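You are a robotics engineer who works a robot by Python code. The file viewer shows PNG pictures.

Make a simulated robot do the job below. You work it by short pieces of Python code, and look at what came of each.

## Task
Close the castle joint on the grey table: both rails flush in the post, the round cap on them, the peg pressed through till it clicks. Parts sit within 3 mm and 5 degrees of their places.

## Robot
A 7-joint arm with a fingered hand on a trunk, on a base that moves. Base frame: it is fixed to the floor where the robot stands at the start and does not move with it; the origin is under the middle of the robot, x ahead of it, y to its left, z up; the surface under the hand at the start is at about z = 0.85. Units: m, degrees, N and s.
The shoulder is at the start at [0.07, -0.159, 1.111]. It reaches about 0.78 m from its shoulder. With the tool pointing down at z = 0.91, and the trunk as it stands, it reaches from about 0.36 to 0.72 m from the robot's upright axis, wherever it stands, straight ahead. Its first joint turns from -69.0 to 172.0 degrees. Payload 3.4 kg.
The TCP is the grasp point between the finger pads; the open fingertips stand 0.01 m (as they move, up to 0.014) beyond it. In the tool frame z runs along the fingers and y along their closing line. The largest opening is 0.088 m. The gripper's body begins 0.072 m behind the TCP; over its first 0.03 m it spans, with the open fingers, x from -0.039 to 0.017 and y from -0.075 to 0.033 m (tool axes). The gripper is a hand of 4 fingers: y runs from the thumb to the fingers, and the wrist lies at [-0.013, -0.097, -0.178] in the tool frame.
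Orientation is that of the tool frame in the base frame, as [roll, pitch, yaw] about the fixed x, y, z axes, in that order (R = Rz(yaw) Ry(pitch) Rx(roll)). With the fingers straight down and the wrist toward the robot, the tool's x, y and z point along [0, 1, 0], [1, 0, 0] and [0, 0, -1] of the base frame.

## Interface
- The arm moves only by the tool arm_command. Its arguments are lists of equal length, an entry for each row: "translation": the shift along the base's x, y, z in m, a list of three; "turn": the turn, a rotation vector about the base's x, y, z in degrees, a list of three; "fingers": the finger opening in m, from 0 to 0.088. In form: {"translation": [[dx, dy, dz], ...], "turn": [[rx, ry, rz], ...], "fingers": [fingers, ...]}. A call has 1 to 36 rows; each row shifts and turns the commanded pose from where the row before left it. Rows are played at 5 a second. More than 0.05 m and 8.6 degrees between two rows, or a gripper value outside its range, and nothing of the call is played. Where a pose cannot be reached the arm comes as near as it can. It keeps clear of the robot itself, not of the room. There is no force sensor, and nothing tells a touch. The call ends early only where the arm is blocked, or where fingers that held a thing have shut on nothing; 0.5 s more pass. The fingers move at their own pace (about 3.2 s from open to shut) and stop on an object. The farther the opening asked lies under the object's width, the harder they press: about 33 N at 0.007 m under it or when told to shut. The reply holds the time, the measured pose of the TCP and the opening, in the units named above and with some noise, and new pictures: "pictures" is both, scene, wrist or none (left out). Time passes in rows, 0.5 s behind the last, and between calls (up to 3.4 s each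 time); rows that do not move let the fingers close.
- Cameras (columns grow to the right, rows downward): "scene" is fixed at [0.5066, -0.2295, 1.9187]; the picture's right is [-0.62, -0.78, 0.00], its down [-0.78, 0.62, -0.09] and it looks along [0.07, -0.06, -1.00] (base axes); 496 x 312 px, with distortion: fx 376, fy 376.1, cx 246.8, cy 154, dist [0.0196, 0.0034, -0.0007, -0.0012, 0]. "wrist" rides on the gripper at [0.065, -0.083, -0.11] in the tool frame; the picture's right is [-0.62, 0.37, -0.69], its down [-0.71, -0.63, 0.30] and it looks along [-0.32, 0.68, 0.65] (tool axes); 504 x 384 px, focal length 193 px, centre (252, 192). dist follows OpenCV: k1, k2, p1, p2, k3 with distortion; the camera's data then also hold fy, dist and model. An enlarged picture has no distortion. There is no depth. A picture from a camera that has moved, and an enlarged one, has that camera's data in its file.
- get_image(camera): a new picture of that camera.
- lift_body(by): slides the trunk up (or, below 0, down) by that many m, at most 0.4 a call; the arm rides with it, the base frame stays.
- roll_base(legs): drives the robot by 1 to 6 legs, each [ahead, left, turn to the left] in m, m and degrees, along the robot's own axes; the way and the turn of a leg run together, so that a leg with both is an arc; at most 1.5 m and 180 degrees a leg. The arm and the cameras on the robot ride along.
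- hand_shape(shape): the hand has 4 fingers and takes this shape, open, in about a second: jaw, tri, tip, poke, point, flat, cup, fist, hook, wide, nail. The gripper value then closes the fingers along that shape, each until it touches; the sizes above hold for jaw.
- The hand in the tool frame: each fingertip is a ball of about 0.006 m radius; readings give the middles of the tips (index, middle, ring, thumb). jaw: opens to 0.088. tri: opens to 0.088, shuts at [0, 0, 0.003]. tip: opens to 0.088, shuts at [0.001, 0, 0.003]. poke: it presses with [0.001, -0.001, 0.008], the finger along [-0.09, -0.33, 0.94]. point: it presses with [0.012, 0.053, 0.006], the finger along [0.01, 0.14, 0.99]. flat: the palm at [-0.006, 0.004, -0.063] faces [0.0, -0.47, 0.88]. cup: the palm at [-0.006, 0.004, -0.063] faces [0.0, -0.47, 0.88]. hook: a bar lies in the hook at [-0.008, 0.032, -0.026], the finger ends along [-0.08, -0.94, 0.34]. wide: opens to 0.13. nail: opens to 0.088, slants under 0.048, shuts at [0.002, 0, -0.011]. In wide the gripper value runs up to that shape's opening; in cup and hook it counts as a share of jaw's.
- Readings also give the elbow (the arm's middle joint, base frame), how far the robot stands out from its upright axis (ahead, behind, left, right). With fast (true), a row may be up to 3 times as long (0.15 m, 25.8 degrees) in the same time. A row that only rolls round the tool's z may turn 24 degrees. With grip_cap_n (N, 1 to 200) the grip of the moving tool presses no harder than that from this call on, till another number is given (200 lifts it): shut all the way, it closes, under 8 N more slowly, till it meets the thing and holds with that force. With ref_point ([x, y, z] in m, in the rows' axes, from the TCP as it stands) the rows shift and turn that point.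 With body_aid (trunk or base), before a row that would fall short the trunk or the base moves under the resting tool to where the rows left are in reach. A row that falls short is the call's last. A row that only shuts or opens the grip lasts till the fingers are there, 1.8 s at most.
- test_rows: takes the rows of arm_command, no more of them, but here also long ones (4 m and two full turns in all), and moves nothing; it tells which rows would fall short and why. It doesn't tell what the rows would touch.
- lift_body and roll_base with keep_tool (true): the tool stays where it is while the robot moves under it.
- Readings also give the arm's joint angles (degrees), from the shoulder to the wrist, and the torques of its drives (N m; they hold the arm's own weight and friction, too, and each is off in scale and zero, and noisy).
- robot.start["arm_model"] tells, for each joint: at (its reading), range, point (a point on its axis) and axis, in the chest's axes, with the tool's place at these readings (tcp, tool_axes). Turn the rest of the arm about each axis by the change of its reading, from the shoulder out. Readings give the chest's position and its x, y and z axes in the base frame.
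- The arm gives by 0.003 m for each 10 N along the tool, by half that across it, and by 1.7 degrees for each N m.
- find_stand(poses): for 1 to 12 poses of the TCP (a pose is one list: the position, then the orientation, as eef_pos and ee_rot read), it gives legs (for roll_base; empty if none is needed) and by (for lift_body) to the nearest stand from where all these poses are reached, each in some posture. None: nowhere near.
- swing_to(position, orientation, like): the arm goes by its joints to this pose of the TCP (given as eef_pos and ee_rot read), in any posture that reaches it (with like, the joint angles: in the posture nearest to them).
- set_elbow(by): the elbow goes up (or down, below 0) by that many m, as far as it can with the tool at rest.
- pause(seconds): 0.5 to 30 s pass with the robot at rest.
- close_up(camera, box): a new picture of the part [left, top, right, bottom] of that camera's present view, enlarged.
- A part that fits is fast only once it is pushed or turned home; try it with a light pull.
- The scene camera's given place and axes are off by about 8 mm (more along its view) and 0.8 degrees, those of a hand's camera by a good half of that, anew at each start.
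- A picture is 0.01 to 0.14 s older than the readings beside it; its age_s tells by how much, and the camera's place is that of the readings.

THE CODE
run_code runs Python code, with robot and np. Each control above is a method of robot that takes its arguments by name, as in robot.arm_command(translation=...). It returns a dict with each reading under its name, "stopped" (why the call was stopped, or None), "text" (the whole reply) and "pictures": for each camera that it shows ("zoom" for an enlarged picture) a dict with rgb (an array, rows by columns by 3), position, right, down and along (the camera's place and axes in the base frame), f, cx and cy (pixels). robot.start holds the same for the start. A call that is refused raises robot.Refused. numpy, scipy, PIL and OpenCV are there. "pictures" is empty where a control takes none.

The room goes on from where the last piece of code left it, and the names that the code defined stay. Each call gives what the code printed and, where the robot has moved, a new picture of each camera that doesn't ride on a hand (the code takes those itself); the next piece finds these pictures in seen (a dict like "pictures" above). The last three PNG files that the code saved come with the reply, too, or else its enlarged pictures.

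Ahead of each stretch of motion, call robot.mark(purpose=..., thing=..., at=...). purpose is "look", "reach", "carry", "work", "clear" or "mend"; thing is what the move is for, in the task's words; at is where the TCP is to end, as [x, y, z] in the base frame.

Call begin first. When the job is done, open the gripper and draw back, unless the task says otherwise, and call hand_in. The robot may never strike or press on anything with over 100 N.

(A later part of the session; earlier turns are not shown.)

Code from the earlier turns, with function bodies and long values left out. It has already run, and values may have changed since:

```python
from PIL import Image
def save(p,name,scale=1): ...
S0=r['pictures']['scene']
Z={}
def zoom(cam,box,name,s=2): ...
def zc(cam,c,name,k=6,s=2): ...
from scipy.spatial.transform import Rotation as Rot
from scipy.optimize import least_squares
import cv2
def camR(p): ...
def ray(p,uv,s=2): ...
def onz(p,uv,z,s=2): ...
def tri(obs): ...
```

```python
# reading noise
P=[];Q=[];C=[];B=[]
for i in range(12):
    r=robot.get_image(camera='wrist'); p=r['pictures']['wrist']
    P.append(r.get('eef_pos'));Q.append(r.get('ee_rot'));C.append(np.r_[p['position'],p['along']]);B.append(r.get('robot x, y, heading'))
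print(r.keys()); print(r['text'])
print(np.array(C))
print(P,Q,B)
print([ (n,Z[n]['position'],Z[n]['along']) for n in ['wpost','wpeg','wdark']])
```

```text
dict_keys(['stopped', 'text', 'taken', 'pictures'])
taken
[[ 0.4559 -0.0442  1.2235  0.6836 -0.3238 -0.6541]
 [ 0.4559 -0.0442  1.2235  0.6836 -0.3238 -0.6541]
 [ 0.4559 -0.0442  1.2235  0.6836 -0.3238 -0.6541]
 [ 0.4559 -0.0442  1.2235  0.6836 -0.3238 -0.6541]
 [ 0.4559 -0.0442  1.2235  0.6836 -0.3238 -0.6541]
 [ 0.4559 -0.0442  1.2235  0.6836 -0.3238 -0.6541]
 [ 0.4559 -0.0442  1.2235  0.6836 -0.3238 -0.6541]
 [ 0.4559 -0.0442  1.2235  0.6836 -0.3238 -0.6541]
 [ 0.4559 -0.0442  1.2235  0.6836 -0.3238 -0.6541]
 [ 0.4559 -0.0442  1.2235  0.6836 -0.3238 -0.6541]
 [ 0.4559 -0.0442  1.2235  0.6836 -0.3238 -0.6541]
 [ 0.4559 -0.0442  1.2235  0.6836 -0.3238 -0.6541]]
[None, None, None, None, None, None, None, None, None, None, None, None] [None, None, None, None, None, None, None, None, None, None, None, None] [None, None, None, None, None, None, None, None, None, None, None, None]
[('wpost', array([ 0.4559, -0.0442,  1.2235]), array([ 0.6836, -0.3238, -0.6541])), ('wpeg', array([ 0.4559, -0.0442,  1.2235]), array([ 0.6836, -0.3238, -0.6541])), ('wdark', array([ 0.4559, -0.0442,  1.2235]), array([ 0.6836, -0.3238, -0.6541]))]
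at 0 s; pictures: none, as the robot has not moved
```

```python
src = r'''
from scipy.ndimage import map_coordinates, gaussian_filter
def Rz(a):
    a=np.radians(a);c,s=np.cos(a),np.sin(a);return np.array([[c,-s,0],[s,c,0],[0,0,1.]])
def RV(v): return Rot.from_rotvec(np.radians(v)).as_matrix()
def iswrist(p): return p['position'][2]<1.8
def cam(P,p):
    R=camR(p);o=np.array(p['position'],float)
    if iswrist(p):
        k=p.get('view')
        o=o+R@np.array([P['wtx'],P['wty'],P['wtz']]);R=R@RV([P['wrx'],P['wry'],P['wrz']])
        if k is not None and k+'_tx' in P:
            tcp=VIEWS[k]['pos'];D=RV([P[k+'_rx'],P[k+'_ry'],P[k+'_rz']])
            o=tcp+D@(o-tcp)+np.array([P[k+'_tx'],P[k+'_ty'],P[k+'_tz']]);R=D@R
        return o,R,p['f']*(1+P['wf'])
    return o+R@np.array([P['stx'],P['sty'],P['stz']]),R@RV([P['srx'],P['sry'],P['srz']]),p['f']*(1+P['sf'])
def proj(P,p,X,c=None):
    o,R,f=c or cam(P,p);Y=(np.asarray(X)-o)@R
    return np.stack([p['cx']+f*Y[...,0]/Y[...,2],p['cy']+f*Y[...,1]/Y[...,2]],-1)
def cray(P,p,uv,s=2):
    o,R,f=cam(P,p);d=R@np.array([(uv[0]/s-p['cx'])/f,(uv[1]/s-p['cy'])/f,1]);return o,d/np.linalg.norm(d)
def conz(P,p,uv,z,s=2):
    o,d=cray(P,p,uv,s);return o+d*(z-o[2])/d[2]
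def ctri(P,obs):
    A=np.zeros((3,3));b=np.zeros(3);rs=[]
    for n,uv in obs:
        o,d=cray(P,Z[n],uv); M=np.eye(3)-np.outer(d,d);A+=M;b+=M@o;rs.append((o,M))
    x=np.linalg.solve(A,b); return x,np.array([round(1000*np.linalg.norm(M@(x-o)),1) for o,M in rs])
def pose(P,ob):
    # ob: instance name; kind is before '@'
    if ob+'_z' in P:
        return np.array([P[ob+'_x'],P[ob+'_y'],P[ob+'_z']]),Rz(P[ob+'_a'])@RV([P[ob+'_r'],P[ob+'_p'],0])
    return np.array([P[ob+'_x'],P[ob+'_y'],P['zt']]),Rz(P[ob+'_a'])
def loop(pts): return [(pts[i],pts[(i+1)%len(pts)]) for i in range(len(pts))]
def rect(x0,x1,y0,y1,z): return [(x0,y0,z),(x1,y0,z),(x1,y1,z),(x0,y1,z)]
def circ(r,z,n=16,c=(0,0)):
    r=r*(1+(np.pi/n)**2/3)
    return loop([(c[0]+r*np.cos(t),c[1]+r*np.sin(t),z) for t in np.arange(n)*2*np.pi/n])
def model(P,ob):
    k=ob.split('@')[0];E=[];B=[]
    if k=='post':
        h,a,b,H,c,fw,fn,t,hp=[P[n] for n in 'p_h p_a p_b p_H p_c p_fw p_fn p_t p_hp'.split()];cv=P['p_cv']
        E+=loop(rect(-hp,hp,-hp,hp,t))+loop(rect(-h,h,-h,h,t))+circ(P['p_rh'],fw)
        B+=[((-hp,-hp,0),(hp,hp,t)),((-h,-h,t),(h,h,fw))]
        for sv in(-1,1):
            E+=[((-b,sv*h,fn),(b,sv*h,fn)),((-b,sv*a,fn),(b,sv*a,fn)),((sv*h,-a,fw),(sv*h,a,fw)),((-h,sv*a,fw),(h,sv*a,fw))]
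            B+=[((-h,sv*a,fw),(h,sv*h,fn))]
            for su in(-1,1):
                E+=loop(rect(su*b,su*h,sv*a,sv*h,H-cv))
                E+=[((su*h,sv*h,t),(su*h,sv*h,H-cv)),((su*h,sv*a,fw),(su*h,sv*a,H-cv)),((su*b,sv*h,fn),(su*b,sv*h,H-cv)),((su*b,sv*a,fn),(su*b,sv*a,H-cv))]
                B+=[((su*b,sv*a,fn),(su*h,sv*h,H-cv)),((su*(b+c),sv*(a+c),fn),(su*(h-c),sv*(h-c),H))]
    elif k in('dark','red'):
        q=k[0];L,w,s,n,H,g,d=[P[q+'_'+x] for x in 'L w s n H g d'.split()]
        for su in(-1,1):
            B+=[((su*s,-w,0),(su*L,w,H)),((su*g,-n,0),(su*s,n,H))]
            for z in(0,H):
                E+=[((su*L,-w,z),(su*L,w,z))]
                cut=(z==H)==(k=='dark')
                if cut:E+=[((su*g,-n,z),(su*g,n,z))]
                for sv in(-1,1):
                    E+=[((su*L,sv*w,z),(su*s,sv*w,z)),((su*s,sv*w,z),(su*s,sv*n,z)),((su*s,sv*n,z),(su*g*cut,sv*n,z))]
            for sv in(-1,1):
                E+=[((su*L,sv*w,0),(su*L,sv*w,H)),((su*s,sv*w,0),(su*s,sv*w,H)),((su*g,sv*n,d),(su*g,sv*n,H if k=='dark' else 0))]
            E+=[((-g,su*n,d),(g,su*n,d))]
        B+=[((-g,-n,0),(g,n,d))] if k=='dark' else [((-g,-n,d),(g,n,H))]
        E+=circ(P[q+'_rh'],d if k=='dark' else H)
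    elif k=='blk':
        h,H=P['b_h'],P['b_H']
        E+=loop(rect(-h,h,-h,h,H))+loop(rect(-h,h,-h,h,0))+[((x,y,0),(x,y,H)) for x in(-h,h) for y in(-h,h)]
        B+=[((-h,-h,0),(h,h,H))]
    elif k=='cap':
        E+=circ(P['c_R'],P['c_H'],40)+circ(P['c_R'],0,40)+circ(P['c_rh'],P['c_H'])
    return np.array(E,float),B
def hidden(P,X,o,obs):
    hid=np.zeros(len(X),bool)
    for ob in obs:
        t,R=pose(P,ob);Xl=(X-t)@R;ol=(o-t)@R;D=ol-Xl;D[np.abs(D)<1e-12]=1e-12
        k=ob.split('@')[0]
        for lo,hi in model(P,ob)[1]:
            l=np.minimum(lo,hi)+2e-5;h=np.maximum(lo,hi)-2e-5
            t1=(l-Xl)/D;t2=(h-Xl)/D
            tn=np.minimum(t1,t2).max(1);tf=np.maximum(t1,t2).min(1)
            hid|=(tn<tf)&(tf>0)&(tn<1)
        cy=[]
        if k=='cap':cy=[(P['c_R']-3e-4,1e-5,P['c_H']-1e-5)]
        if k=='blk':cy=[(0.012,P['b_H']+0.026,P['b_H']+0.052),(0.006,P['b_H'],P['b_H']+0.03)]
        for r,z0,z1 in cy:
            Dn=D/np.linalg.norm(D,axis=1)[:,None]
            for zz in np.linspace(z0,z1,12):
                tt=(zz-Xl[:,2])/Dn[:,2];Y=Xl+Dn*tt[:,None];hid|=(tt>0)&(np.hypot(Y[:,0],Y[:,1])<r)
    return hid
def find_edges(P,name,obs,win=3,step=4,thr=2.5,mask=None,occ=None):
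    p=Z[name];c=cam(P,p);im=gaussian_filter(np.asarray(p['rgb'],float),(0.6,0.6,0));im=16*np.sqrt(im);Hh,Ww=im.shape[:2];out=[]
    m=np.zeros((Hh*2,Ww*2),np.uint8)
    for poly in (mask or []):cv2.fillPoly(m,[np.array(poly,np.int32)],1)
    for ob in obs:
        t,R=pose(P,ob);E=model(P,ob)[0]@R.T+t;U=proj(P,p,E,c);I=[];T=[]
        for i,u in enumerate(U):
            if ((E[i]-c[0])@c[1][:,2]).min()<0.01:continue
            L=np.linalg.norm(u[1]-u[0]);n=int(min(max(1,L//step),150))
            I+=[i]*n;T+=list((np.arange(n)+.5)/n)
        I=np.array(I);T=np.array(T);X=E[I,0]*(1-T[:,None])+E[I,1]*T[:,None];u=proj(P,p,X,c)
        d=U[I,1]-U[I,0];d/=np.linalg.norm(d,axis=1)[:,None];N=np.c_[-d[:,1],d[:,0]]
        ok=(u[:,0]>win+2)&(u[:,0]<Ww-win-2)&(u[:,1]>win+2)&(u[:,1]<Hh-win-2)&~hidden(P,X,c[0],list(obs)+list(occ or []))
        ok[ok]&=m[(2*u[ok,1]).astype(int),(2*u[ok,0]).astype(int)]==0
        I,T,u,d,N=I[ok],T[ok],u[ok],d[ok],N[ok]
        if not len(I):continue
        s=np.arange(-win-.5,win+.51,.25);prof=0
        for k in(-1,0,1):
            q=u[:,None]+N[:,None]*s[None,:,None]+k*d[:,None]-PIX0
            prof=prof+np.stack([map_coordinates(im[...,ch],[q[...,1],q[...,0]],order=3,mode='nearest') for ch in range(3)],-1)/3
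        g=np.linalg.norm(prof[:,4:]-prof[:,:-4],axis=-1);s2=s[2:-2]
        j=g.argmax(1);ok=(j>0)&(j<len(s2)-1)&(g.max(1)>thr);j=np.clip(j,1,len(s2)-2);ar=np.arange(len(j))
        a,b,cc=g[ar,j-1],g[ar,j],g[ar,j+1];off=s2[j]+.25*.5*(a-cc)/np.minimum(a-2*b+cc,-1e-9)
        if ok.sum():out.append(dict(im=name,ob=ob,I=I[ok],T=T[ok],N=N[ok],u=(u+N*off[:,None])[ok],w=np.clip(b[ok]/10,0.3,1)))
    return out
def resid(P,pts,eds,split=False):
    r=[];cs={};ms={};ps={}
    def C(n):
        if n not in cs:cs[n]=cam(P,Z[n])
        return cs[n]
    def PO(ob):
        if ob not in ps:ps[ob]=pose(P,ob)
        return ps[ob]
    for n,ob,ex,uv in pts:
        t,R=PO(ob);X=R@np.array(eval(ex,{},P),float)+t
        r.append((proj(P,Z[n],X,C(n))-(np.array(uv)/2+PIX0-.25))/0.8)
    for e in eds:
        ob=e['ob']
        if ob not in ms:
            t,R=PO(ob);ms[ob]=model(P,ob)[0]@R.T+t
        E=ms[ob];X=E[e['I'],0]*(1-e['T'][:,None])+E[e['I'],1]*e['T'][:,None]
        r.append(((proj(P,Z[e['im']],X,C(e['im']))-e['u'])*e['N']).sum(1)*e['w']/1.0)
    return r if split else np.concatenate(r)
def scale_of(k):
    return 0.1 if (k[-2:] in('_a','_r','_p','rx','ry','rz') and k!='p_a') else 0.001
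def fit(P,free,pts,eds,extra=None,verbose=True):
    P=dict(P);sc=np.array([scale_of(k) for k in free]);x0=np.array([P[k] for k in free])
    pr=[k for k in free if k in PRI]
    def mk(x):
        Q=dict(P);Q.update(zip(free,x0+x*sc));return Q
    def f(x):
        Q=mk(x);r=resid(Q,pts,eds);r=np.sign(r)*0.7*np.sqrt(2*(np.sqrt(1+(r/0.7)**2)-1))
        return np.r_[r,[(Q[k]-PRI[k][0])/PRI[k][1] for k in pr],extra(Q) if extra else [],x*1e-3]
    def J(x):
        f0=f(x);return np.stack([(f(x+1e-3*e)-f0)/1e-3 for e in np.eye(len(x))],1)
    s=least_squares(f,np.zeros(len(free)),jac=J,max_nfev=25,ftol=1e-5)
    Q=mk(s.x);sd=np.sqrt(np.diag(np.linalg.inv(s.jac.T@s.jac)))*sc
    if verbose:
        r=resid(Q,pts,eds);print('n',len(r),'rms',np.sqrt((r**2).mean()).round(3),'med',np.median(abs(r)).round(3))
    return Q,dict(zip(free,sd))
def show(P,sd,keys=None):
    print(', '.join(f"{k}={P[k]*(1000 if scale_of(k)<.01 else 1):.2f}({sd.get(k,0)*(1000 if scale_of(k)<.01 else 1):.2f})" for k in (keys or sd)))
def overlay(P,name,obs,out=None,s=2,gam=0.75,eds=None):
    p=Z[name];im=cv2.resize((255*(np.asarray(p['rgb'])/255.)**gam).astype(np.uint8),None,fx=s,fy=s,interpolation=cv2.INTER_CUBIC);c=cam(P,p)
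    for ob in obs:
        t,R=pose(P,ob);E=model(P,ob)[0]@R.T+t;U=proj(P,p,E,c);X=[]
        for e,u in zip(E,U):
            n=int(min(max(1,np.linalg.norm(u[1]-u[0])//2.5),300));T=(np.arange(n)+.5)[:,None]/n;X.append(e[0]*(1-T)+e[1]*T)
        X=np.concatenate(X);X=X[~hidden(P,X,c[0],obs)&((X-c[0])@c[1][:,2]>0.01)]
        for u in (proj(P,p,X,c)+.5-PIX0)*s:
            if 0<=u[0]<im.shape[1] and 0<=u[1]<im.shape[0]:im[int(u[1]),int(u[0])]=(0,255,0)
    Image.fromarray(im).save(out or 'ov_'+name+'.png')
'''
exec(src)
PIX0=0.5
VIEWS={}
P=dict(zt=0.856,wf=0,sf=0,
 post_x=0.567,post_y=-0.347,post_a=76.4,p_h=.0325,p_a=.0113,p_b=.008,p_H=.135,p_c=.0015,p_cv=.0015,p_fw=.092,p_fn=.1,p_t=.015,p_hp=.079,p_rh=.0045,p_s=.062,
 dark_x=.79,dark_y=-.1,dark_a=59.3,d_L=.125,d_w=.0165,d_s=.0335,d_n=.0105,d_H=.044,d_g=.009,d_d=.026,d_rh=.0047,
 red_x=.623,red_y=-.596,red_a=-14.8,r_L=.125,r_w=.0165,r_s=.0335,r_n=.0078,r_H=.035,r_g=.012,r_d=.018,r_rh=.0047,
 blk_x=.651,blk_y=-.139,blk_a=76.4,b_h=.0245,b_H=.048,
 cap_x=.894,cap_y=-.247,cap_a=0,c_R=.027,c_H=.02,c_rh=.0045)
PRI={'wf':(0,.003),'sf':(0,.003),'zt':(0.85,0.005)}
for a in 'xyz':
    P['st'+a]=P['sr'+a]=P['wt'+a]=P['wr'+a]=0
    PRI['st'+a]=(0,.006 if a!='z' else .012);PRI['sr'+a]=(0,.6);PRI['wt'+a]=(0,.0035 if a!='z' else .006);PRI['wr'+a]=(0,.35)
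# post local: u toward +y (picture left), v toward -x (picture down)
pts=[]
def add(n,ob,lst):
    for ex,uv in lst: pts.append((n,ob,compile(ex,'','eval'),uv))
zc_='p_H-p_cv'
add('post6','post',[(f'p_h,-p_h,{zc_}',(304,206)),(f'p_b,-p_h,{zc_}',(412,156)),(f'p_b,-p_a,{zc_}',(457,250)),(f'p_h,-p_a,{zc_}',(349,298)),
 (f'-p_b,-p_h,{zc_}',(484,123)),(f'-p_h,-p_h,{zc_}',(593,74)),(f'-p_h,-p_a,{zc_}',(636,167)),(f'-p_b,-p_a,{zc_}',(528,217)),
 (f'-p_b,p_a,{zc_}',(575,315)),(f'-p_h,p_a,{zc_}',(683,266)),(f'-p_h,p_h,{zc_}',(727,359)),(f'-p_b,p_h,{zc_}',(619,408)),
 (f'p_h,p_a,{zc_}',(394,398)),(f'p_b,p_a,{zc_}',(502,348)),(f'p_b,p_h,{zc_}',(547,442)),(f'p_h,p_h,{zc_}',(439,491)),
 ('p_h-p_c,p_h-p_c,p_H',(443,483)),('-p_b-p_c,-p_a-p_c,p_H',(532,208)),('p_h-p_c,-p_a-p_c,p_H',(353,290)),
 ('0,0,p_fw',(501,312)),('p_h,p_h,p_t',(416,535)),('p_h,-p_h,p_t',(296,286)),('-p_h,p_h,p_t',(666,424)),('p_h,p_a,p_fw',(386,417)),('p_h,-p_a,p_fw',(343,326)),('-p_h,-p_a,p_fw',(617,204)),('-p_b,p_h,p_fn',(605,425)),('-p_b,-p_h,p_fn',(477,149)),
 ('p_hp,-p_hp,p_t',(33,186)),('-p_hp,p_hp,p_t',(935,518))])
add('plate6b','post',[('p_hp,p_hp,p_t',(316,541))]);add('plate6a','post',[('-p_hp,-p_hp,p_t',(647,124))])
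add('wpost','post',[('p_h,p_h,p_t',(295,322)),(f'p_h,p_h,{zc_}',(604,378)),(f'-p_h,p_h,{zc_}',(735,576)),(f'p_h,-p_h,{zc_}',(697,151)),(f'p_h,-p_a,{zc_}',(670,216)),(f'p_h,p_a,{zc_}',(636,297)),(f'-p_b,p_h,{zc_}',(688,501)),('p_h,-p_h,p_t',(401,144)),('-p_h,p_h,p_t',(404,479)),('p_h,p_a,p_fw',(498,279)),('p_h,-p_a,p_fw',(535,210)),('-p_b,p_h,p_fn',(580,474)),('p_hp,p_hp,p_t',(88,358)),('p_hp,p_hp,0',(62,353)),('-p_hp,p_hp,p_t',(406,762)),('p_h-p_c,p_h-p_c,p_H',(613,379))])
add('dark6a','dark',[('d_L,d_w,d_H',(194,408)),('d_L,-d_w,d_H',(177,263)),('d_L,d_w,0',(274,433)),('d_s,-d_w,d_H',(577,208)),('d_s,d_w,d_H',(592,354)),('d_s,d_n,d_H',(590,328)),('d_g,-d_n,d_H',(688,220)),('d_g,d_n,d_H',(697,314)),('-d_g,-d_n,d_H',(767,210)),('d_s,d_w,0',(655,381)),('d_g,d_n,d_d',(720,322))])
add('dark6b','dark',[('-d_L,d_w,d_H',(809,320)),('-d_L,-d_w,d_H',(792,176)),('-d_L,d_w,0',(840,350)),('-d_s,-d_w,d_H',(394,230)),('0,0,d_d',(275,333))])
add('wdark','dark',[('d_L,d_w,d_H',(377,48)),('d_L,-d_w,d_H',(447,57)),('d_L,d_w,0',(309,121)),('-d_L,d_w,d_H',(617,699)),('-d_L,d_w,0',(536,730)),('-d_L,-d_w,d_H',(681,675)),('0,0,d_d',(500,384))])
# red local: u toward +x (picture up), v toward +y (picture left)
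add('red6a','red',[('r_L,r_w,r_H',(342,105)),('r_L,-r_w,r_H',(471,52)),('r_L,r_w,0',(319,162)),('r_s,r_w,r_H',(493,452)),('r_s,-r_w,r_H',(623,400)),('r_s,r_n,r_H',(527,439)),('r_s,-r_n,r_H',(590,413)),('0,0,r_H',(615,554)),('r_g,r_n,0',(536,567))])
add('red6b','red',[('-r_L,r_w,r_H',(556,567)),('-r_L,-r_w,r_H',(689,513)),('-r_L,r_w,0',(523,595)),('-r_s,r_w,r_H',(401,209)),('-r_s,-r_w,r_H',(533,156)),('-r_g,r_n,0',(370,154)),('-r_g,r_n,r_d',(385,132))])
add('wpost','red',[('0,0,r_H',(874,471)),('r_L,r_w,r_H',(925,191)),('r_L,r_w,0',(861,188)),('r_L,-r_w,r_H',(957,244))])
add('peg6','blk',[('b_h,b_h,b_H',(435,465)),('-b_h,b_h,b_H',(637,374)),('-b_h,b_h,0',(661,385)),('-b_h,-b_h,b_H',(548,174)),('b_h,-b_h,b_H',(346,265))])
add('wpeg','blk',[('b_h,b_h,b_H',(327,321)),('-b_h,b_h,b_H',(505,582)),('-b_h,b_h,0',(349,631)),('b_h,b_h,0',(184,398)),('-b_h,-b_h,b_H',(699,408)),('b_h,-b_h,b_H',(539,170))])
add('cap6','cap',[('0,0,c_H',(492,306))])
free=[k for k in P if k not in('cap_a','p_s','p_rh','d_rh','r_rh','c_R','c_H','c_rh')]
P,sd=fit(P,free,pts,[]);show(P,sd)
```

```text
n 206 rms 0.749 med 0.396
zt=850.60(4.27), wf=0.79(2.27), sf=-0.65(2.92), post_x=571.15(3.95), post_y=-354.32(4.16), post_a=76.89(0.31), p_h=32.93(0.37), p_a=11.35(0.16), p_b=8.29(0.14), p_H=140.17(1.76), p_c=1.15(0.19), p_cv=1.97(0.62), p_fw=90.34(1.25), p_fn=104.09(1.42), p_t=16.76(0.84), p_hp=79.89(0.89), dark_x=796.00(4.72), dark_y=-104.98(3.71), dark_a=60.06(0.31), d_L=124.95(1.38), d_w=16.79(0.23), d_s=33.74(0.42), d_n=10.76(0.22), d_H=49.12(0.80), d_g=9.06(0.23), d_d=31.15(0.95), red_x=628.42(4.68), red_y=-605.43(6.32), red_a=-15.71(0.31), r_L=125.30(1.40), r_w=16.78(0.23), r_s=33.69(0.41), r_n=8.02(0.23), r_H=34.68(0.69), r_g=11.98(0.28), r_d=18.19(1.32), blk_x=656.79(3.97), blk_y=-142.52(3.42), blk_a=76.70(0.35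), b_h=24.84(0.29), b_H=49.54(0.78), cap_x=901.61(5.65), cap_y=-249.79(4.24), stx=-0.35(3.46), srx=0.38(0.09), wtx=-0.43(2.93), wrx=0.04(0.22), sty=-1.07(4.00), sry=0.09(0.09), wty=0.08(3.07), wry=0.17(0.14), stz=0.41(9.47), srz=-0.53(0.30), wtz=-0.51(4.46), wrz=0.22(0.20)
at 0 s; pictures: none, as the robot has not moved
```

```python
IM={'post6':(['post'],None),'plate6a':(['post'],None),'plate6b':(['post'],None),'dark6a':(['dark'],None),'dark6b':(['dark'],None),'red6a':(['red'],None),'red6b':(['red'],None),'peg6':(['blk'],None),'cap6':(['cap'],None),
'wpost':(['post','red'],[[(60,100),(70,270),(180,265),(250,190),(370,215),(420,120),(500,70),(660,90),(800,0),(100,0)]]),
'wpeg':(['blk','dark'],None),'wdark':(['dark','blk'],None)}
free=[k for k in P if k not in('cap_a','p_s')]
for win in(2,1.5):
    eds=sum([find_edges(P,n,o,win=win,step=6,mask=m) for n,(o,m) in IM.items()],[])
    P,sd=fit(P,free,pts,eds)
show(P,sd)
overlay(P,'post6',['post']);overlay(P,'wpost',['post','red']);overlay(P,'cap6',['cap'])
```

```text
n 3312 rms 0.4 med 0.159
n 3367 rms 0.371 med 0.154
zt=850.47(4.24), wf=0.79(1.16), sf=-4.85(2.66), post_x=570.44(3.88), post_y=-354.25(4.08), post_a=76.87(0.30), p_h=33.06(0.36), p_a=11.31(0.13), p_b=8.27(0.10), p_H=141.14(1.65), p_c=1.14(0.17), p_cv=2.36(0.57), p_fw=90.56(1.03), p_fn=104.59(1.22), p_t=17.88(0.30), p_hp=80.29(0.88), p_rh=4.54(0.08), dark_x=795.40(4.63), dark_y=-104.48(3.64), dark_a=60.12(0.30), d_L=125.32(1.37), d_w=16.96(0.19), d_s=33.61(0.38), d_n=10.97(0.13), d_H=49.12(0.55), d_g=8.87(0.12), d_d=30.85(0.43), d_rh=4.88(0.11), red_x=628.20(4.60), red_y=-606.41(6.20), red_a=-15.65(0.30), r_L=125.72(1.38), r_w=17.03(0.19), r_s=33.72(0.38), r_n=7.99(0.10), r_H=34.96(0.41), r_g=12.04(0.20), r_d=17.90(0.42), r_rh=4.98(0.10), blk_x=656.02(3.88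), blk_y=-142.23(3.34), blk_a=76.83(0.31), b_h=25.07(0.28), b_H=49.73(0.57), cap_x=903.51(5.50), cap_y=-249.62(4.16), c_R=28.27(0.32), c_H=13.80(0.67), c_rh=4.55(0.13), stx=-1.64(3.31), srx=0.47(0.02), wtx=-0.32(2.90), wrx=0.00(0.21), sty=1.06(3.88), sry=0.19(0.04), wty=-0.20(3.05), wry=0.12(0.10), stz=2.84(9.37), srz=-0.59(0.30), wtz=-1.65(4.43), wrz=0.14(0.20)
at 0 s; pictures: ov_post6.png, ov_wpost.png, ov_cap6.png
```

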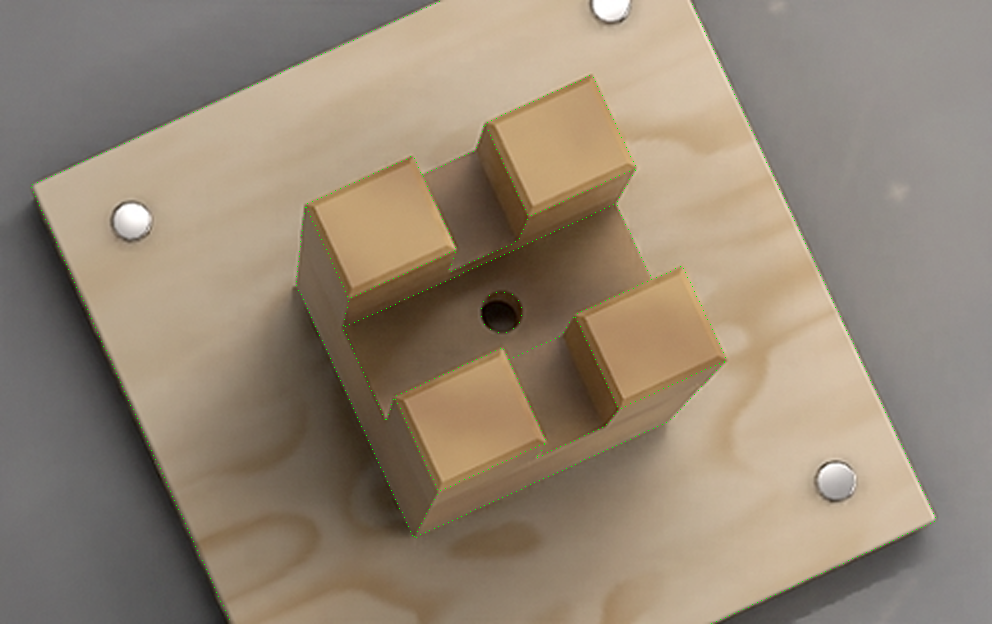

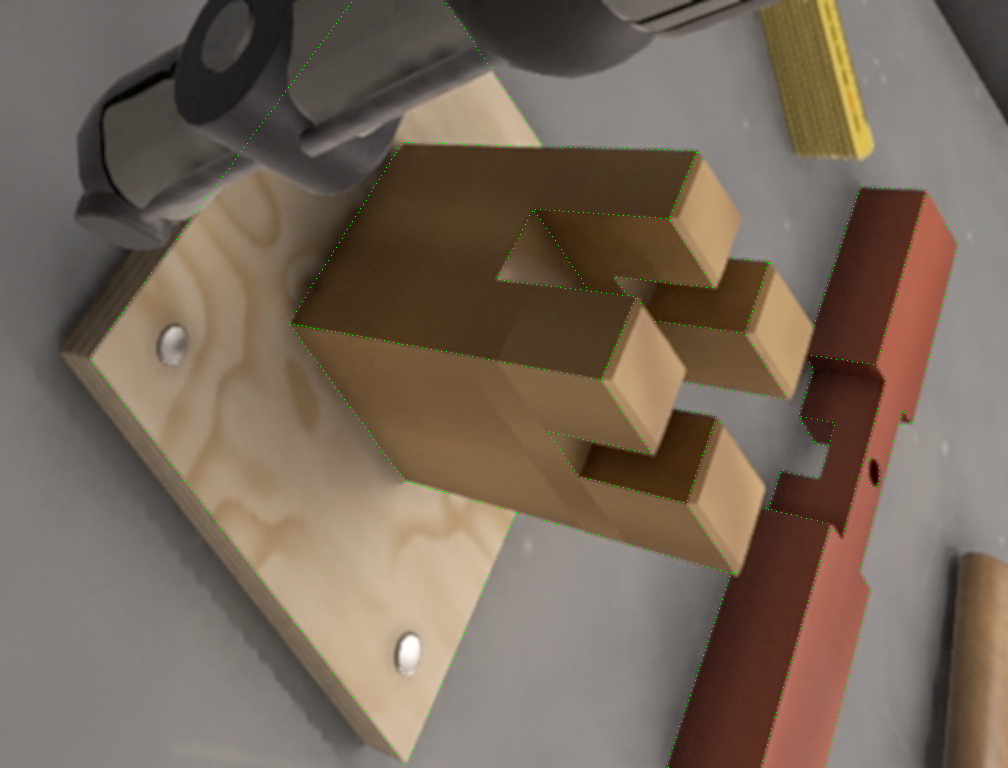

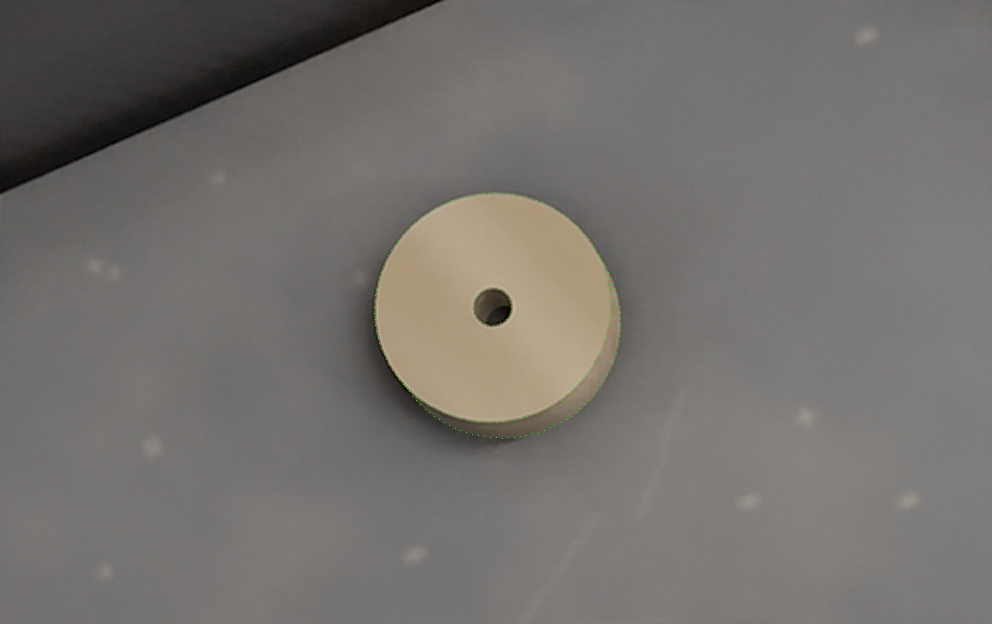

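```python
AM=robot.start['arm_model']
q_at=np.array(AM['at']);qr=np.array(AM['range']);AP=np.array(AM['point']);AX=np.array(AM['axis']);AX/=np.linalg.norm(AX,axis=1)[:,None]
T0=np.array(AM['tcp']);R0=np.array(AM['tool_axes']).T
def rod(a,t):
    K=np.array([[0,-a[2],a[1]],[a[2],0,-a[0]],[-a[1],a[0],0]]);return np.eye(3)+np.sin(t)*K+(1-np.cos(t))*K@K
def fk(q):
    R=np.eye(3);t=np.zeros(3);ps=[];ax=[]
    for i in range(7):
        ps.append(R@AP[i]+t);ax.append(R@AX[i]);D=rod(AX[i],np.radians(q[i]-q_at[i]));t=t+R@(AP[i]-D@AP[i]);R=R@D
    return R@T0+t,R@R0,np.array(ps),np.array(ax)
def Rtool(yaw): return Rz(yaw)@np.diag([1,-1,-1.])
def ik(pos,R,base,q0=None,it=80):
    Rb=Rz(base[2]);p=Rb.T@(np.array(pos)-[base[0],base[1],base[3]]);Rt=Rb.T@R
    q=np.array(q_at if q0 is None else q0,float)
    for k in range(it):
        t,Rr,ps,ax=fk(q);e=np.r_[p-t,0.3*Rot.from_matrix(Rt@Rr.T).as_rotvec()]
        J=np.r_[np.cross(ax,t-ps).T,0.3*ax.T];Ji=J.T@np.linalg.inv(J@J.T+1e-4*np.eye(6))
        g=(1/(q-qr[:,0]+3)**2-1/(qr[:,1]-q+3)**2)*30*(k<it-10)
        dq=Ji@e+(np.eye(7)-Ji@J)@np.clip(g,-.1,.1);dq*=min(1,0.25/np.abs(dq).max());q=np.clip(q+np.degrees(dq),qr[:,0],qr[:,1])
    return q,np.linalg.norm(e),Rb@ps[3]+[base[0],base[1],base[3]]
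def u(a): return np.array([np.cos(np.radians(a)),np.sin(np.radians(a)),0])
pc=np.array([P['post_x'],P['post_y'],0])
poses=dict(
 dpick=(np.array([P['dark_x'],P['dark_y'],.878])-.05*u(P['dark_a']),P['dark_a']),
 dput=(pc+[0,0,.97]-.05*u(P['post_a']),P['post_a']),
 rpickF=(np.array([P['red_x'],P['red_y'],.868])+.05*u(P['red_a']),P['red_a']+180),
 rputF=(pc+[0,0,.975]-.05*u(P['post_a']+90),P['post_a']+90),
 rpickN=(np.array([P['red_x'],P['red_y'],.868])-.05*u(P['red_a']),P['red_a']),
 rputN=(pc+[0,0,.975]-.05*u(P['post_a']-90),P['post_a']-90),
 cpick=(np.array([P['cap_x'],P['cap_y'],.861]),90),
 cput=(pc+[0,0,1.0],90),
 ppick=(np.array([P['blk_x'],P['blk_y'],.94]),90),
 pput=(pc+[0,0,1.10],90))
for ex in 'NF':
    L=[list(map(float,p))+[180,0,float(y)] for k,(p,y) in poses.items() if not k.endswith(ex)]
    print('without',ex,robot.find_stand(poses=L)['text'])
for base in [(0.1,-0.1,0,1.11),(0.08,-0.2,10,1.11),(0.08,-0.2,30,1.11),(0.06,-0.28,20,1.11),(0.13,0,0,1.11)]:
    print(base,'edge dist',round(0.412-(0.972*base[0]-0.236*base[1]),3))
    for k,(p,y) in poses.items():
        q,e,el=ik(p,Rtool(y),base);print('  ',k,q.round(0),round(e,4),el.round(2),np.minimum(q-qr[:,0],qr[:,1]-q).min().round(0))
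```

```text
without N legs: None
by: None
without F legs: [[0.15, -0.075, 0.0], [0.0, 0.0, 60.0]]
by: 0.0
(0.1, -0.1, 0, 1.11) edge dist 0.291
   dpick [ 99.   7.  57.  55.  78.  62. -94.] 0.0 [ 0.45 -0.27  1.14] 30.0
   dput [ 122.   88.   64.  123.   66.   71. -128.] 0.0 [ 0.21 -0.54  1.12] 21.0
   rpickF [  83.   50.   85.   16.  142.   99. -172.] 0.6525 [ 0.39 -0.43  1.08] 0.0
   rputF [  69.   51.  137.   67.  100.   96. -172.] 0.3704 [ 0.35 -0.46  1.06] 0.0
   rpickN [122.  52.  21.  74.  88.  74. -59.] 0.0 [ 0.34 -0.47  1.18] 41.0
   rputN [146.  33.  27. 113. 108.  89. -29.] 0.0 [ 0.33 -0.4   1.3 ] 24.0
   cpick [  83.    9.   71.   17.  103.   42. -163.] 0.0961 [ 0.44 -0.24  1.06] 9.0
   cput [ 125.   81.   65.  121.   76.   68. -137.] 0.0 [ 0.23 -0.53  1.14] 23.0
   ppick [ 120.   30.   53.  102.   73.   53. -100.] 0.0 [ 0.4  -0.38  1.22] 42.0
   pput [ 130.   75.   78.  113.   87.   81. -142.] 0.0 [ 0.25 -0.52  1.17] 30.0
(0.08, -0.2, 10, 1.11) edge dist 0.287
   dpick [ 95.   2.  58.  39.  80.  67. -95.] 0.0 [ 0.45 -0.28  1.12] 25.0
   dput [ 123.   87.   64.  130.   62.   80. -112.] 0.0 [ 0.26 -0.61  1.12] 14.0
   rpickF [  81.   57.   91.   22.  134.   91. -172.] 0.6117 [ 0.41 -0.5   1.08] 0.0
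   rputF [  64.   61.  136.   84.  103.   86. -172.] 0.2953 [ 0.36 -0.55  1.06] 0.0
   rpickN [134.  54.  11.  88.  90.  77. -45.] 0.0 [ 0.35 -0.54  1.21] 36.0
   rputN [144.  29.  29. 111. 117.  91. -20.] 0.0 [ 0.36 -0.43  1.3 ] 24.0
   cpick [  83.   12.   66.   16.  103.   42. -159.] 0.0823 [ 0.45 -0.29  1.05] 13.0
   cput [ 127.   79.   65.  127.   70.   75. -120.] 0.0 [ 0.29 -0.6   1.15] 17.0
   ppick [119.  25.  54.  95.  75.  58. -93.] 0.0 [ 0.43 -0.4   1.22] 48.0
   pput [ 132.   73.   76.  118.   83.   86. -126.] 0.0 [ 0.3  -0.58  1.18] 26.0
(0.08, -0.2, 30, 1.11) edge dist 0.287
   dpick [111.  32.  38.  70.  82.  62. -80.] 0.0 [ 0.49 -0.3   1.18] 53.0
   dput [  97.  121.   94.  137.   63.   80. -120.] 0.0 [ 0.24 -0.58  1.1 ] 7.0
   rpickF [ 170.  102.   11.   19.  104.   78. -172.] 0.67 [ 0.37 -0.53  1.06] 0.0
   rputF [ 163.  105.   40.   92.  105.   89. -172.] 0.3001 [ 0.36 -0.54  1.05] 0.0
   rpickN [144.  38. -46.  95. 126.  41. -57.] 0.0 [ 0.43 -0.39  1.27] 26.0
   rputN [167.  24. -11. 124. 126.  73. -27.] 0.0 [ 0.35 -0.36  1.35] 3.0
   cpick [  81.   27.   70.    2.  111.   45. -172.] 0.0255 [ 0.5  -0.3   1.08] 0.0
   cput [ 105.  113.   94.  135.   69.   83. -129.] 0.0 [ 0.28 -0.57  1.09] 9.0
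   ppick [130.  54.  42. 111.  67.  65. -90.] 0.0 [ 0.46 -0.41  1.21] 33.0
   pput [ 108.  102.  111.  126.   80.  100. -133.] 0.0 [ 0.33 -0.56  1.11] 15.0
(0.06, -0.28, 20, 1.11) edge dist 0.288
   dpick [  85.   -9.   55.    2.   90.   68. -110.] 0.0093 [ 0.43 -0.27  1.09] 0.0
   dput [ 125.   85.   62.  132.   60.   86. -101.] 0.0 [ 0.32 -0.65  1.13] 12.0
   rpickF [  76.   64.  101.   23.  128.   86. -172.] 0.5882 [ 0.42 -0.55  1.08] 0.0
   rputF [  70.   70.  124.   90.  107.   76. -172.] 0.2545 [ 0.37 -0.61  1.09] 0.0
   rpickN [142.  53.   0.  95.  96.  77. -36.] 0.0 [ 0.37 -0.57  1.22] 28.0
   rputN [143.  27.  28. 106. 123.  92. -15.] 0.0 [ 0.38 -0.45  1.3 ] 23.0
   cpick [  84.   16.   62.   16.  104.   43. -152.] 0.0907 [ 0.44 -0.33  1.05] 14.0
   cput [ 128.   77.   63.  128.   68.   80. -109.] 0.0 [ 0.34 -0.63  1.16] 16.0
   ppick [117.  23.  52.  87.  78.  60. -92.] 0.0 [ 0.44 -0.4   1.22] 46.0
   pput [ 135.   72.   73.  119.   81.   91. -116.] 0.0 [ 0.35 -0.62  1.19] 24.0
(0.13, 0, 0, 1.11) edge dist 0.286
   dpick [109.  24.  46.  76.  76.  55. -89.] 0.0 [ 0.45 -0.25  1.18] 47.0
   dput [ 112.  101.   78.  115.   73.   68. -150.] 0.0 [ 0.18 -0.44  1.1 ] 22.0
   rpickF [  81.   55.   85.   10.  146.  103. -172.] 0.6642 [ 0.35 -0.39  1.09] 0.0
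   rputF [  76.   56.  131.   50.  103.  103. -172.] 0.4641 [ 0.37 -0.38  1.09] 0.0
   rpickN [118.  61.  25.  60.  85.  69. -75.] 0.0 [ 0.34 -0.4   1.16] 46.0
   rputN [158.  52.  15. 117.  93.  93. -39.] 0.0 [ 0.29 -0.37  1.26] 12.0
   cpick [  83.   19.   78.   19.  105.   43. -166.] 0.1213 [ 0.47 -0.19  1.06] 6.0
   cput [ 117.   97.   78.  116.   81.   70. -159.] 0.0 [ 0.2  -0.44  1.1 ] 13.0
   ppick [ 126.   50.   48.  114.   69.   52. -108.] 0.0 [ 0.37 -0.36  1.21] 30.0
   pput [ 125.   89.   86.  108.   88.   85. -161.] 0.0 [ 0.23 -0.44  1.13] 11.0
at 0 s; pictures: scene
```

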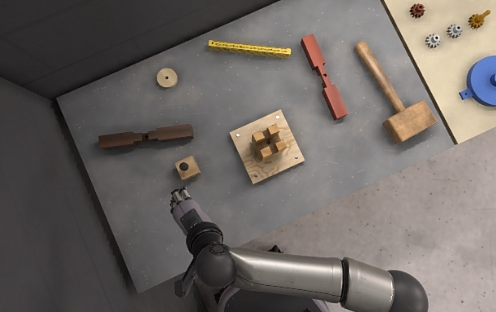

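```python
p=zoom('scene',[150,190,350,312],'base')
im=cv2.resize((255*(np.asarray(p['rgb'])/255.)**.6).astype(np.uint8),None,fx=2,fy=2,interpolation=cv2.INTER_CUBIC)
for z,col in((0.05,(0,255,0)),(0.3,(255,0,0))):
    for a in range(0,360,3):
        q=proj(P,p,0.225*u(a)+[0,0,z])*2;cv2.circle(im,(int(q[0]),int(q[1])),1,col,-1)
Image.fromarray(im).save('base.png')
for uv in [(138,293),(455,145)]: print('table',conz(P,S0,uv,0.85,1))
del poses['rpickF'],poses['rputF']
poses['cpick']=(poses['cpick'][0],70);poses['cput']=(poses['cput'][0],45);poses['ppick']=(poses['ppick'][0],60);poses['pput']=(poses['pput'][0],50)
for y in(-0.05,-0.12,-0.2):
  for hd in(15,30,45):
    x=(0.412-0.27+0.236*y)/0.972;base=(x,y,hd,1.11);o=[]
    for k,(p_,yw) in poses.items():
        q,e,el=ik(p_,Rtool(yw),base,it=50);mg=np.minimum(q-qr[:,0],qr[:,1]-q);o.append(f"{k}:{'X%.0f'%(e*1000) if e>.002 else ''} j{mg.argmin()+1} {mg.min():.0f}")
    print(np.round(base,3),' | '.join(o))
```

```text
base (312, 496, 3) 933.9 239.7 -83.9
table [0.4686 0.1753 0.85  ]
table [ 0.2438 -0.7873  0.85  ]
[ 0.134 -0.05  15.     1.11 ] dpick: j1 51 | dput: j4 17 | rpickN: j6 23 | rputN: j1 1 | cpick: j4 19 | cput: j4 11 | ppick: j4 24 | pput: j6 0
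[ 0.134 -0.05  30.     1.11 ] dpick: j1 38 | dput: j2 1 | rpickN: j6 24 | rputN: j1 7 | cpick: j7 42 | cput: j4 9 | ppick: j4 15 | pput: j6 8
[ 0.134 -0.05  45.     1.11 ] dpick: j6 33 | dput:X92 j2 0 | rpickN: j2 11 | rputN:X20 j2 0 | cpick:X156 j1 0 | cput:X43 j2 0 | ppick: j4 9 | pput: j2 0
[ 0.117 -0.12  15.     1.11 ] dpick: j2 48 | dput: j4 10 | rpickN: j1 24 | rputN: j1 3 | cpick:X16 j4 21 | cput: j6 8 | ppick: j4 33 | pput:X3 j6 0
[ 0.117 -0.12  30.     1.11 ] dpick: j1 46 | dput: j2 8 | rpickN: j6 19 | rputN: j1 2 | cpick: j4 38 | cput: j4 6 | ppick: j4 23 | pput:X7 j6 0
[ 0.117 -0.12  45.     1.11 ] dpick: j1 35 | dput:X92 j2 0 | rpickN: j2 13 | rputN: j1 7 | cpick: j7 49 | cput: j2 2 | ppick: j6 11 | pput: j6 4
[ 0.098 -0.2   15.     1.11 ] dpick: j2 35 | dput: j4 8 | rpickN: j1 20 | rputN: j1 20 | cpick:X50 j4 16 | cput: j4 15 | ppick: j2 42 | pput: j6 8
[ 0.098 -0.2   30.     1.11 ] dpick: j6 53 | dput: j4 3 | rpickN: j1 23 | rputN:X6 j1 0 | cpick:X8 j4 3 | cput:X7 j6 0 | ppick: j1 36 | pput:X79 j6 0
[ 0.098 -0.2   45.     1.11 ] dpick: j1 43 | dput:X17 j2 0 | rpickN: j2 18 | rputN: j1 2 | cpick: j4 39 | cput: j4 3 | ppick: j1 25 | pput: j6 0
at 0 s; pictures: base.png
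```

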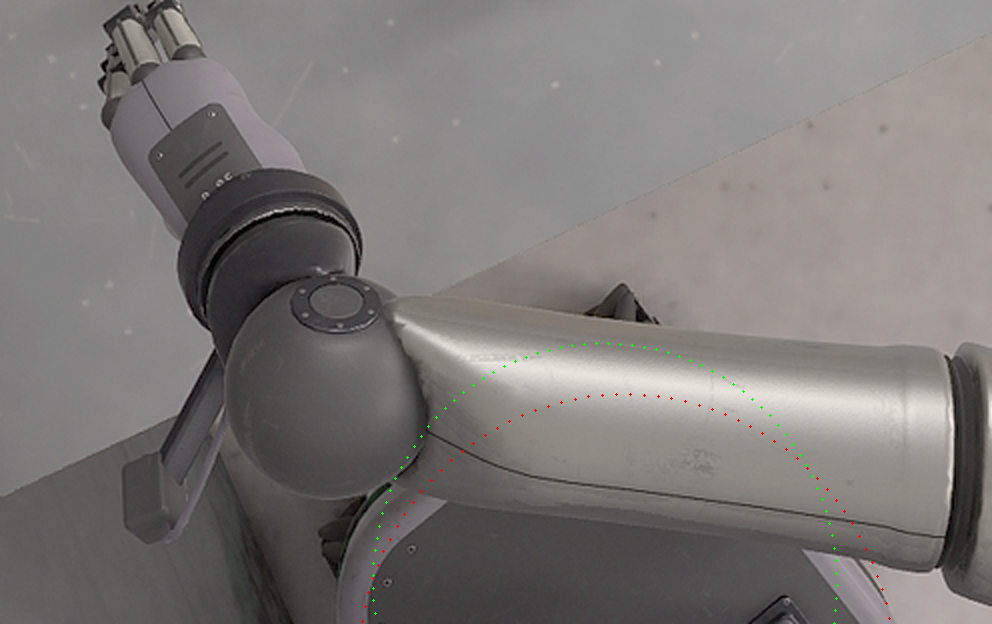

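```python
for uv in[(622,283),(318,535)]:
    for z in(0.05,0.1): x=conz(P,Z['base'],uv,z);print(x,np.hypot(*x[:2]))
def mar(p_,yw,base,q0=None):
    q,e,el=ik(p_,Rtool(yw),base,q0,it=50);mg=np.minimum(q-qr[:,0],qr[:,1]-q);return f"{'X%.0f'%(e*1000) if e>.002 else ''} j{mg.argmin()+1} {mg.min():.0f}"
for y in(-0.05,-0.10,-0.15):
  x=(0.416-0.295+0.227*y)/0.974
  for hd in(0,10):
    base=(x,y,hd,1.11);print('A',np.round(base,3),[k+mar(*poses[k],base) for k in('dpick','dput','rpickN','rputN')],'up',[mar(poses[k][0]+[0,0,.07],poses[k][1],base) for k in('dput','rputN')])
  for hd in(30,38):
    print('B',hd,[mar(poses['cpick'][0],yw,(x,y,hd,1.11)) for yw in(65,77,90)])
    for tz in(1.11,1.2):
        base=(x,y,hd,tz);print('   ',tz,[(yw,mar(poses['cput'][0],yw,base),mar(poses['pput'][0],yw,base)) for yw in(0,40,77,110)])
```

```text
[ 0.2128 -0.1879  0.05  ] 0.28383172600397366
[ 0.2206 -0.1889  0.1   ] 0.2904831006982648
[0.2049 0.1941 0.05  ] 0.28223047108853955
[0.213  0.1828 0.1   ] 0.2806741069918983
A [ 0.113 -0.05   0.     1.11 ] ['dpick j2 38', 'dput j4 25', 'rpickN j6 43', 'rputN j1 20'] up [' j4 28', ' j1 10']
A [ 0.113 -0.05  10.     1.11 ] ['dpick j2 51', 'dput j4 21', 'rpickN j1 31', 'rputN j1 3'] up [' j7 25', 'X45 j1 0']
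B 30 [' j4 28', ' j7 18', 'X34 j7 0']
    1.11 [(0, 'X3 j6 0', 'X237 j6 0'), (40, ' j4 13', ' j6 1'), (77, ' j2 13', ' j6 19'), (110, 'X82 j7 0', 'X57 j7 0')]
    1.2 [(0, ' j1 19', 'X5 j6 0'), (40, ' j4 12', ' j4 14'), (77, ' j2 9', ' j2 13'), (110, 'X102 j7 0', 'X79 j7 0')]
B 38 [' j4 37', ' j7 21', 'X18 j7 0']
    1.11 [(0, ' j6 9', 'X52 j6 0'), (40, ' j2 8', ' j6 7'), (77, ' j2 1', ' j2 12'), (110, 'X104 j7 0', 'X76 j7 0')]
    1.2 [(0, ' j6 16', ' j6 8'), (40, ' j2 7', ' j2 9'), (77, 'X24 j2 0', ' j2 2'), (110, 'X121 j2 0', 'X101 j7 0')]
A [ 0.101 -0.1    0.     1.11 ] ['dpick j2 29', 'dput j4 21', 'rpickN j6 41', 'rputN j1 24'] up [' j4 25', ' j1 16']
A [ 0.101 -0.1   10.     1.11 ] ['dpick j2 43', 'dput j4 17', 'rpickN j1 33', 'rputN j1 14'] up [' j4 21', ' j1 2']
B 30 [' j4 10', ' j7 19', 'X26 j7 0']
    1.11 [(0, ' j1 5', 'X244 j6 0'), (40, ' j6 9', 'X21 j6 0'), (77, ' j4 11', ' j6 14'), (110, 'X27 j7 0', 'X8 j7 0')]
    1.2 [(0, ' j1 17', ' j1 3'), (40, ' j4 9', ' j6 8'), (77, ' j4 10', ' j4 12'), (110, 'X29 j7 0', 'X25 j7 0')]
B 38 [' j4 32', ' j7 26', ' j7 2']
    1.11 [(0, ' j6 2', 'X308 j6 0'), (40, ' j4 10', ' j6 2'), (77, ' j2 7', ' j2 17'), (110, 'X50 j7 0', 'X26 j7 0')]
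    1.2 [(0, ' j1 19', ' j6 1'), (40, ' j4 8', ' j4 11'), (77, ' j2 3', ' j2 8'), (110, 'X63 j7 0', 'X48 j7 0')]
A [ 0.089 -0.15   0.     1.11 ] ['dpick j2 19', 'dput j4 20', 'rpickN j6 39', 'rputN j6 25'] up [' j4 23', ' j6 19']
A [ 0.089 -0.15  10.     1.11 ] ['dpick j2 35', 'dput j4 15', 'rpickN j1 34', 'rputN j1 20'] up [' j4 19', ' j1 11']
B 30 ['X16 j4 1', 'X12 j4 2', 'X15 j7 0']
    1.11 [(0, ' j1 2', 'X11 j1 0'), (40, ' j6 2', 'X95 j6 0'), (77, ' j4 9', ' j6 8'), (110, ' j7 6', ' j7 8')]
    1.2 [(0, ' j1 12', ' j1 1'), (40, ' j4 9', ' j6 0'), (77, ' j4 7', ' j4 9'), (110, ' j7 8', ' j7 6')]
B 38 [' j4 15', ' j4 24', ' j7 4']
    1.11 [(0, ' j1 5', 'X4 j1 0'), (40, ' j6 9', 'X13 j6 0'), (77, ' j4 8', ' j6 12'), (110, ' j7 1', ' j7 5')]
    1.2 [(0, ' j1 17', ' j1 4'), (40, ' j4 7', ' j6 7'), (77, ' j4 6', ' j4 9'), (110, ' j7 3', ' j7 2')]
at 0 s; pictures: none, as the robot has not moved
```

```python
LAST=robot.start
def upd(r,name=None,quiet=False):
    global LAST
    LAST=r
    if not quiet: print('pos',r['eef_pos'],'rot',r['ee_rot'],'open',r['opening'],'stopped',r['stopped'],'\n q',r['joint angles'],'tau',r['joint torques'],'chest',r['chest position'],'t',r['time_s'])
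    if name: VIEWS[name]=dict(pos=np.array(r['eef_pos'],float),R=Rot.from_euler('xyz',r['ee_rot'],degrees=True).as_matrix(),r=r)
    return r
upd(robot.start,'v0',True)
for n in('wpost','wpeg','wdark'):Z[n]['view']='v0'
robot.mark(purpose='reach',thing='dark rail',at=[0.770,-0.148,0.88])
r=upd(robot.roll_base(legs=[[0.105,-0.09,0]]),'v1');print(r['text'])
def wimg(name,view,obs=None):
    p=robot.get_image(camera='wrist')['pictures']['wrist'];p['view']=view;Z[name]=p
    if obs: overlay(P,name,obs,name+'.png')
    else: save(p,name+'.png',2)
    return p
wimg('w1','v1',['post','dark','red','blk','cap']);
```

```text
pos [0.6446, -0.1978, 1.1117] rot [-179.8, -0.2, 90.0] open 0.0878 stopped None 
 q [144.5, 38.2, 52.1, 99.0, 100.8, 61.9, -126.5] tau [12.48, -3.06, 6.95, -4.0, -0.23, -0.23, 0.07] chest [0.1064, -0.0915, 1.1106] t 1.7
time_s: 1.7
eef_pos: [0.6446, -0.1978, 1.1117]
ee_rot: [-179.8, -0.2, 90.0]
opening: 0.0878
shape: jaw
fingertips: [[0.0049, 0.0491, 0.0022], [-0.009, 0.0497, 0.0031], [-0.0234, 0.05, 0.0004], [0.0011, -0.0502, 0.0012]]
joint angles: [144.5, 38.2, 52.1, 99.0, 100.8, 61.9, -126.5]
joint torques: [12.48, -3.06, 6.95, -4.0, -0.23, -0.23, 0.07]
elbow: [0.327, -0.3999, 1.2886]
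trunk travel left (down, up): [-0.734, 0.106]
robot x, y, heading: [0.105, -0.0915, 0.2]
stands out: [0.604, 0.244, 0.261, 0.393]
chest position: [0.1064, -0.0915, 1.1106]
chest axes: [[1.0, 0.0023, -0.0012], [-0.0023, 1.0, 0.0018], [0.0012, -0.0018, 1.0]]
at 2 s; pictures: scene, w1.png
```

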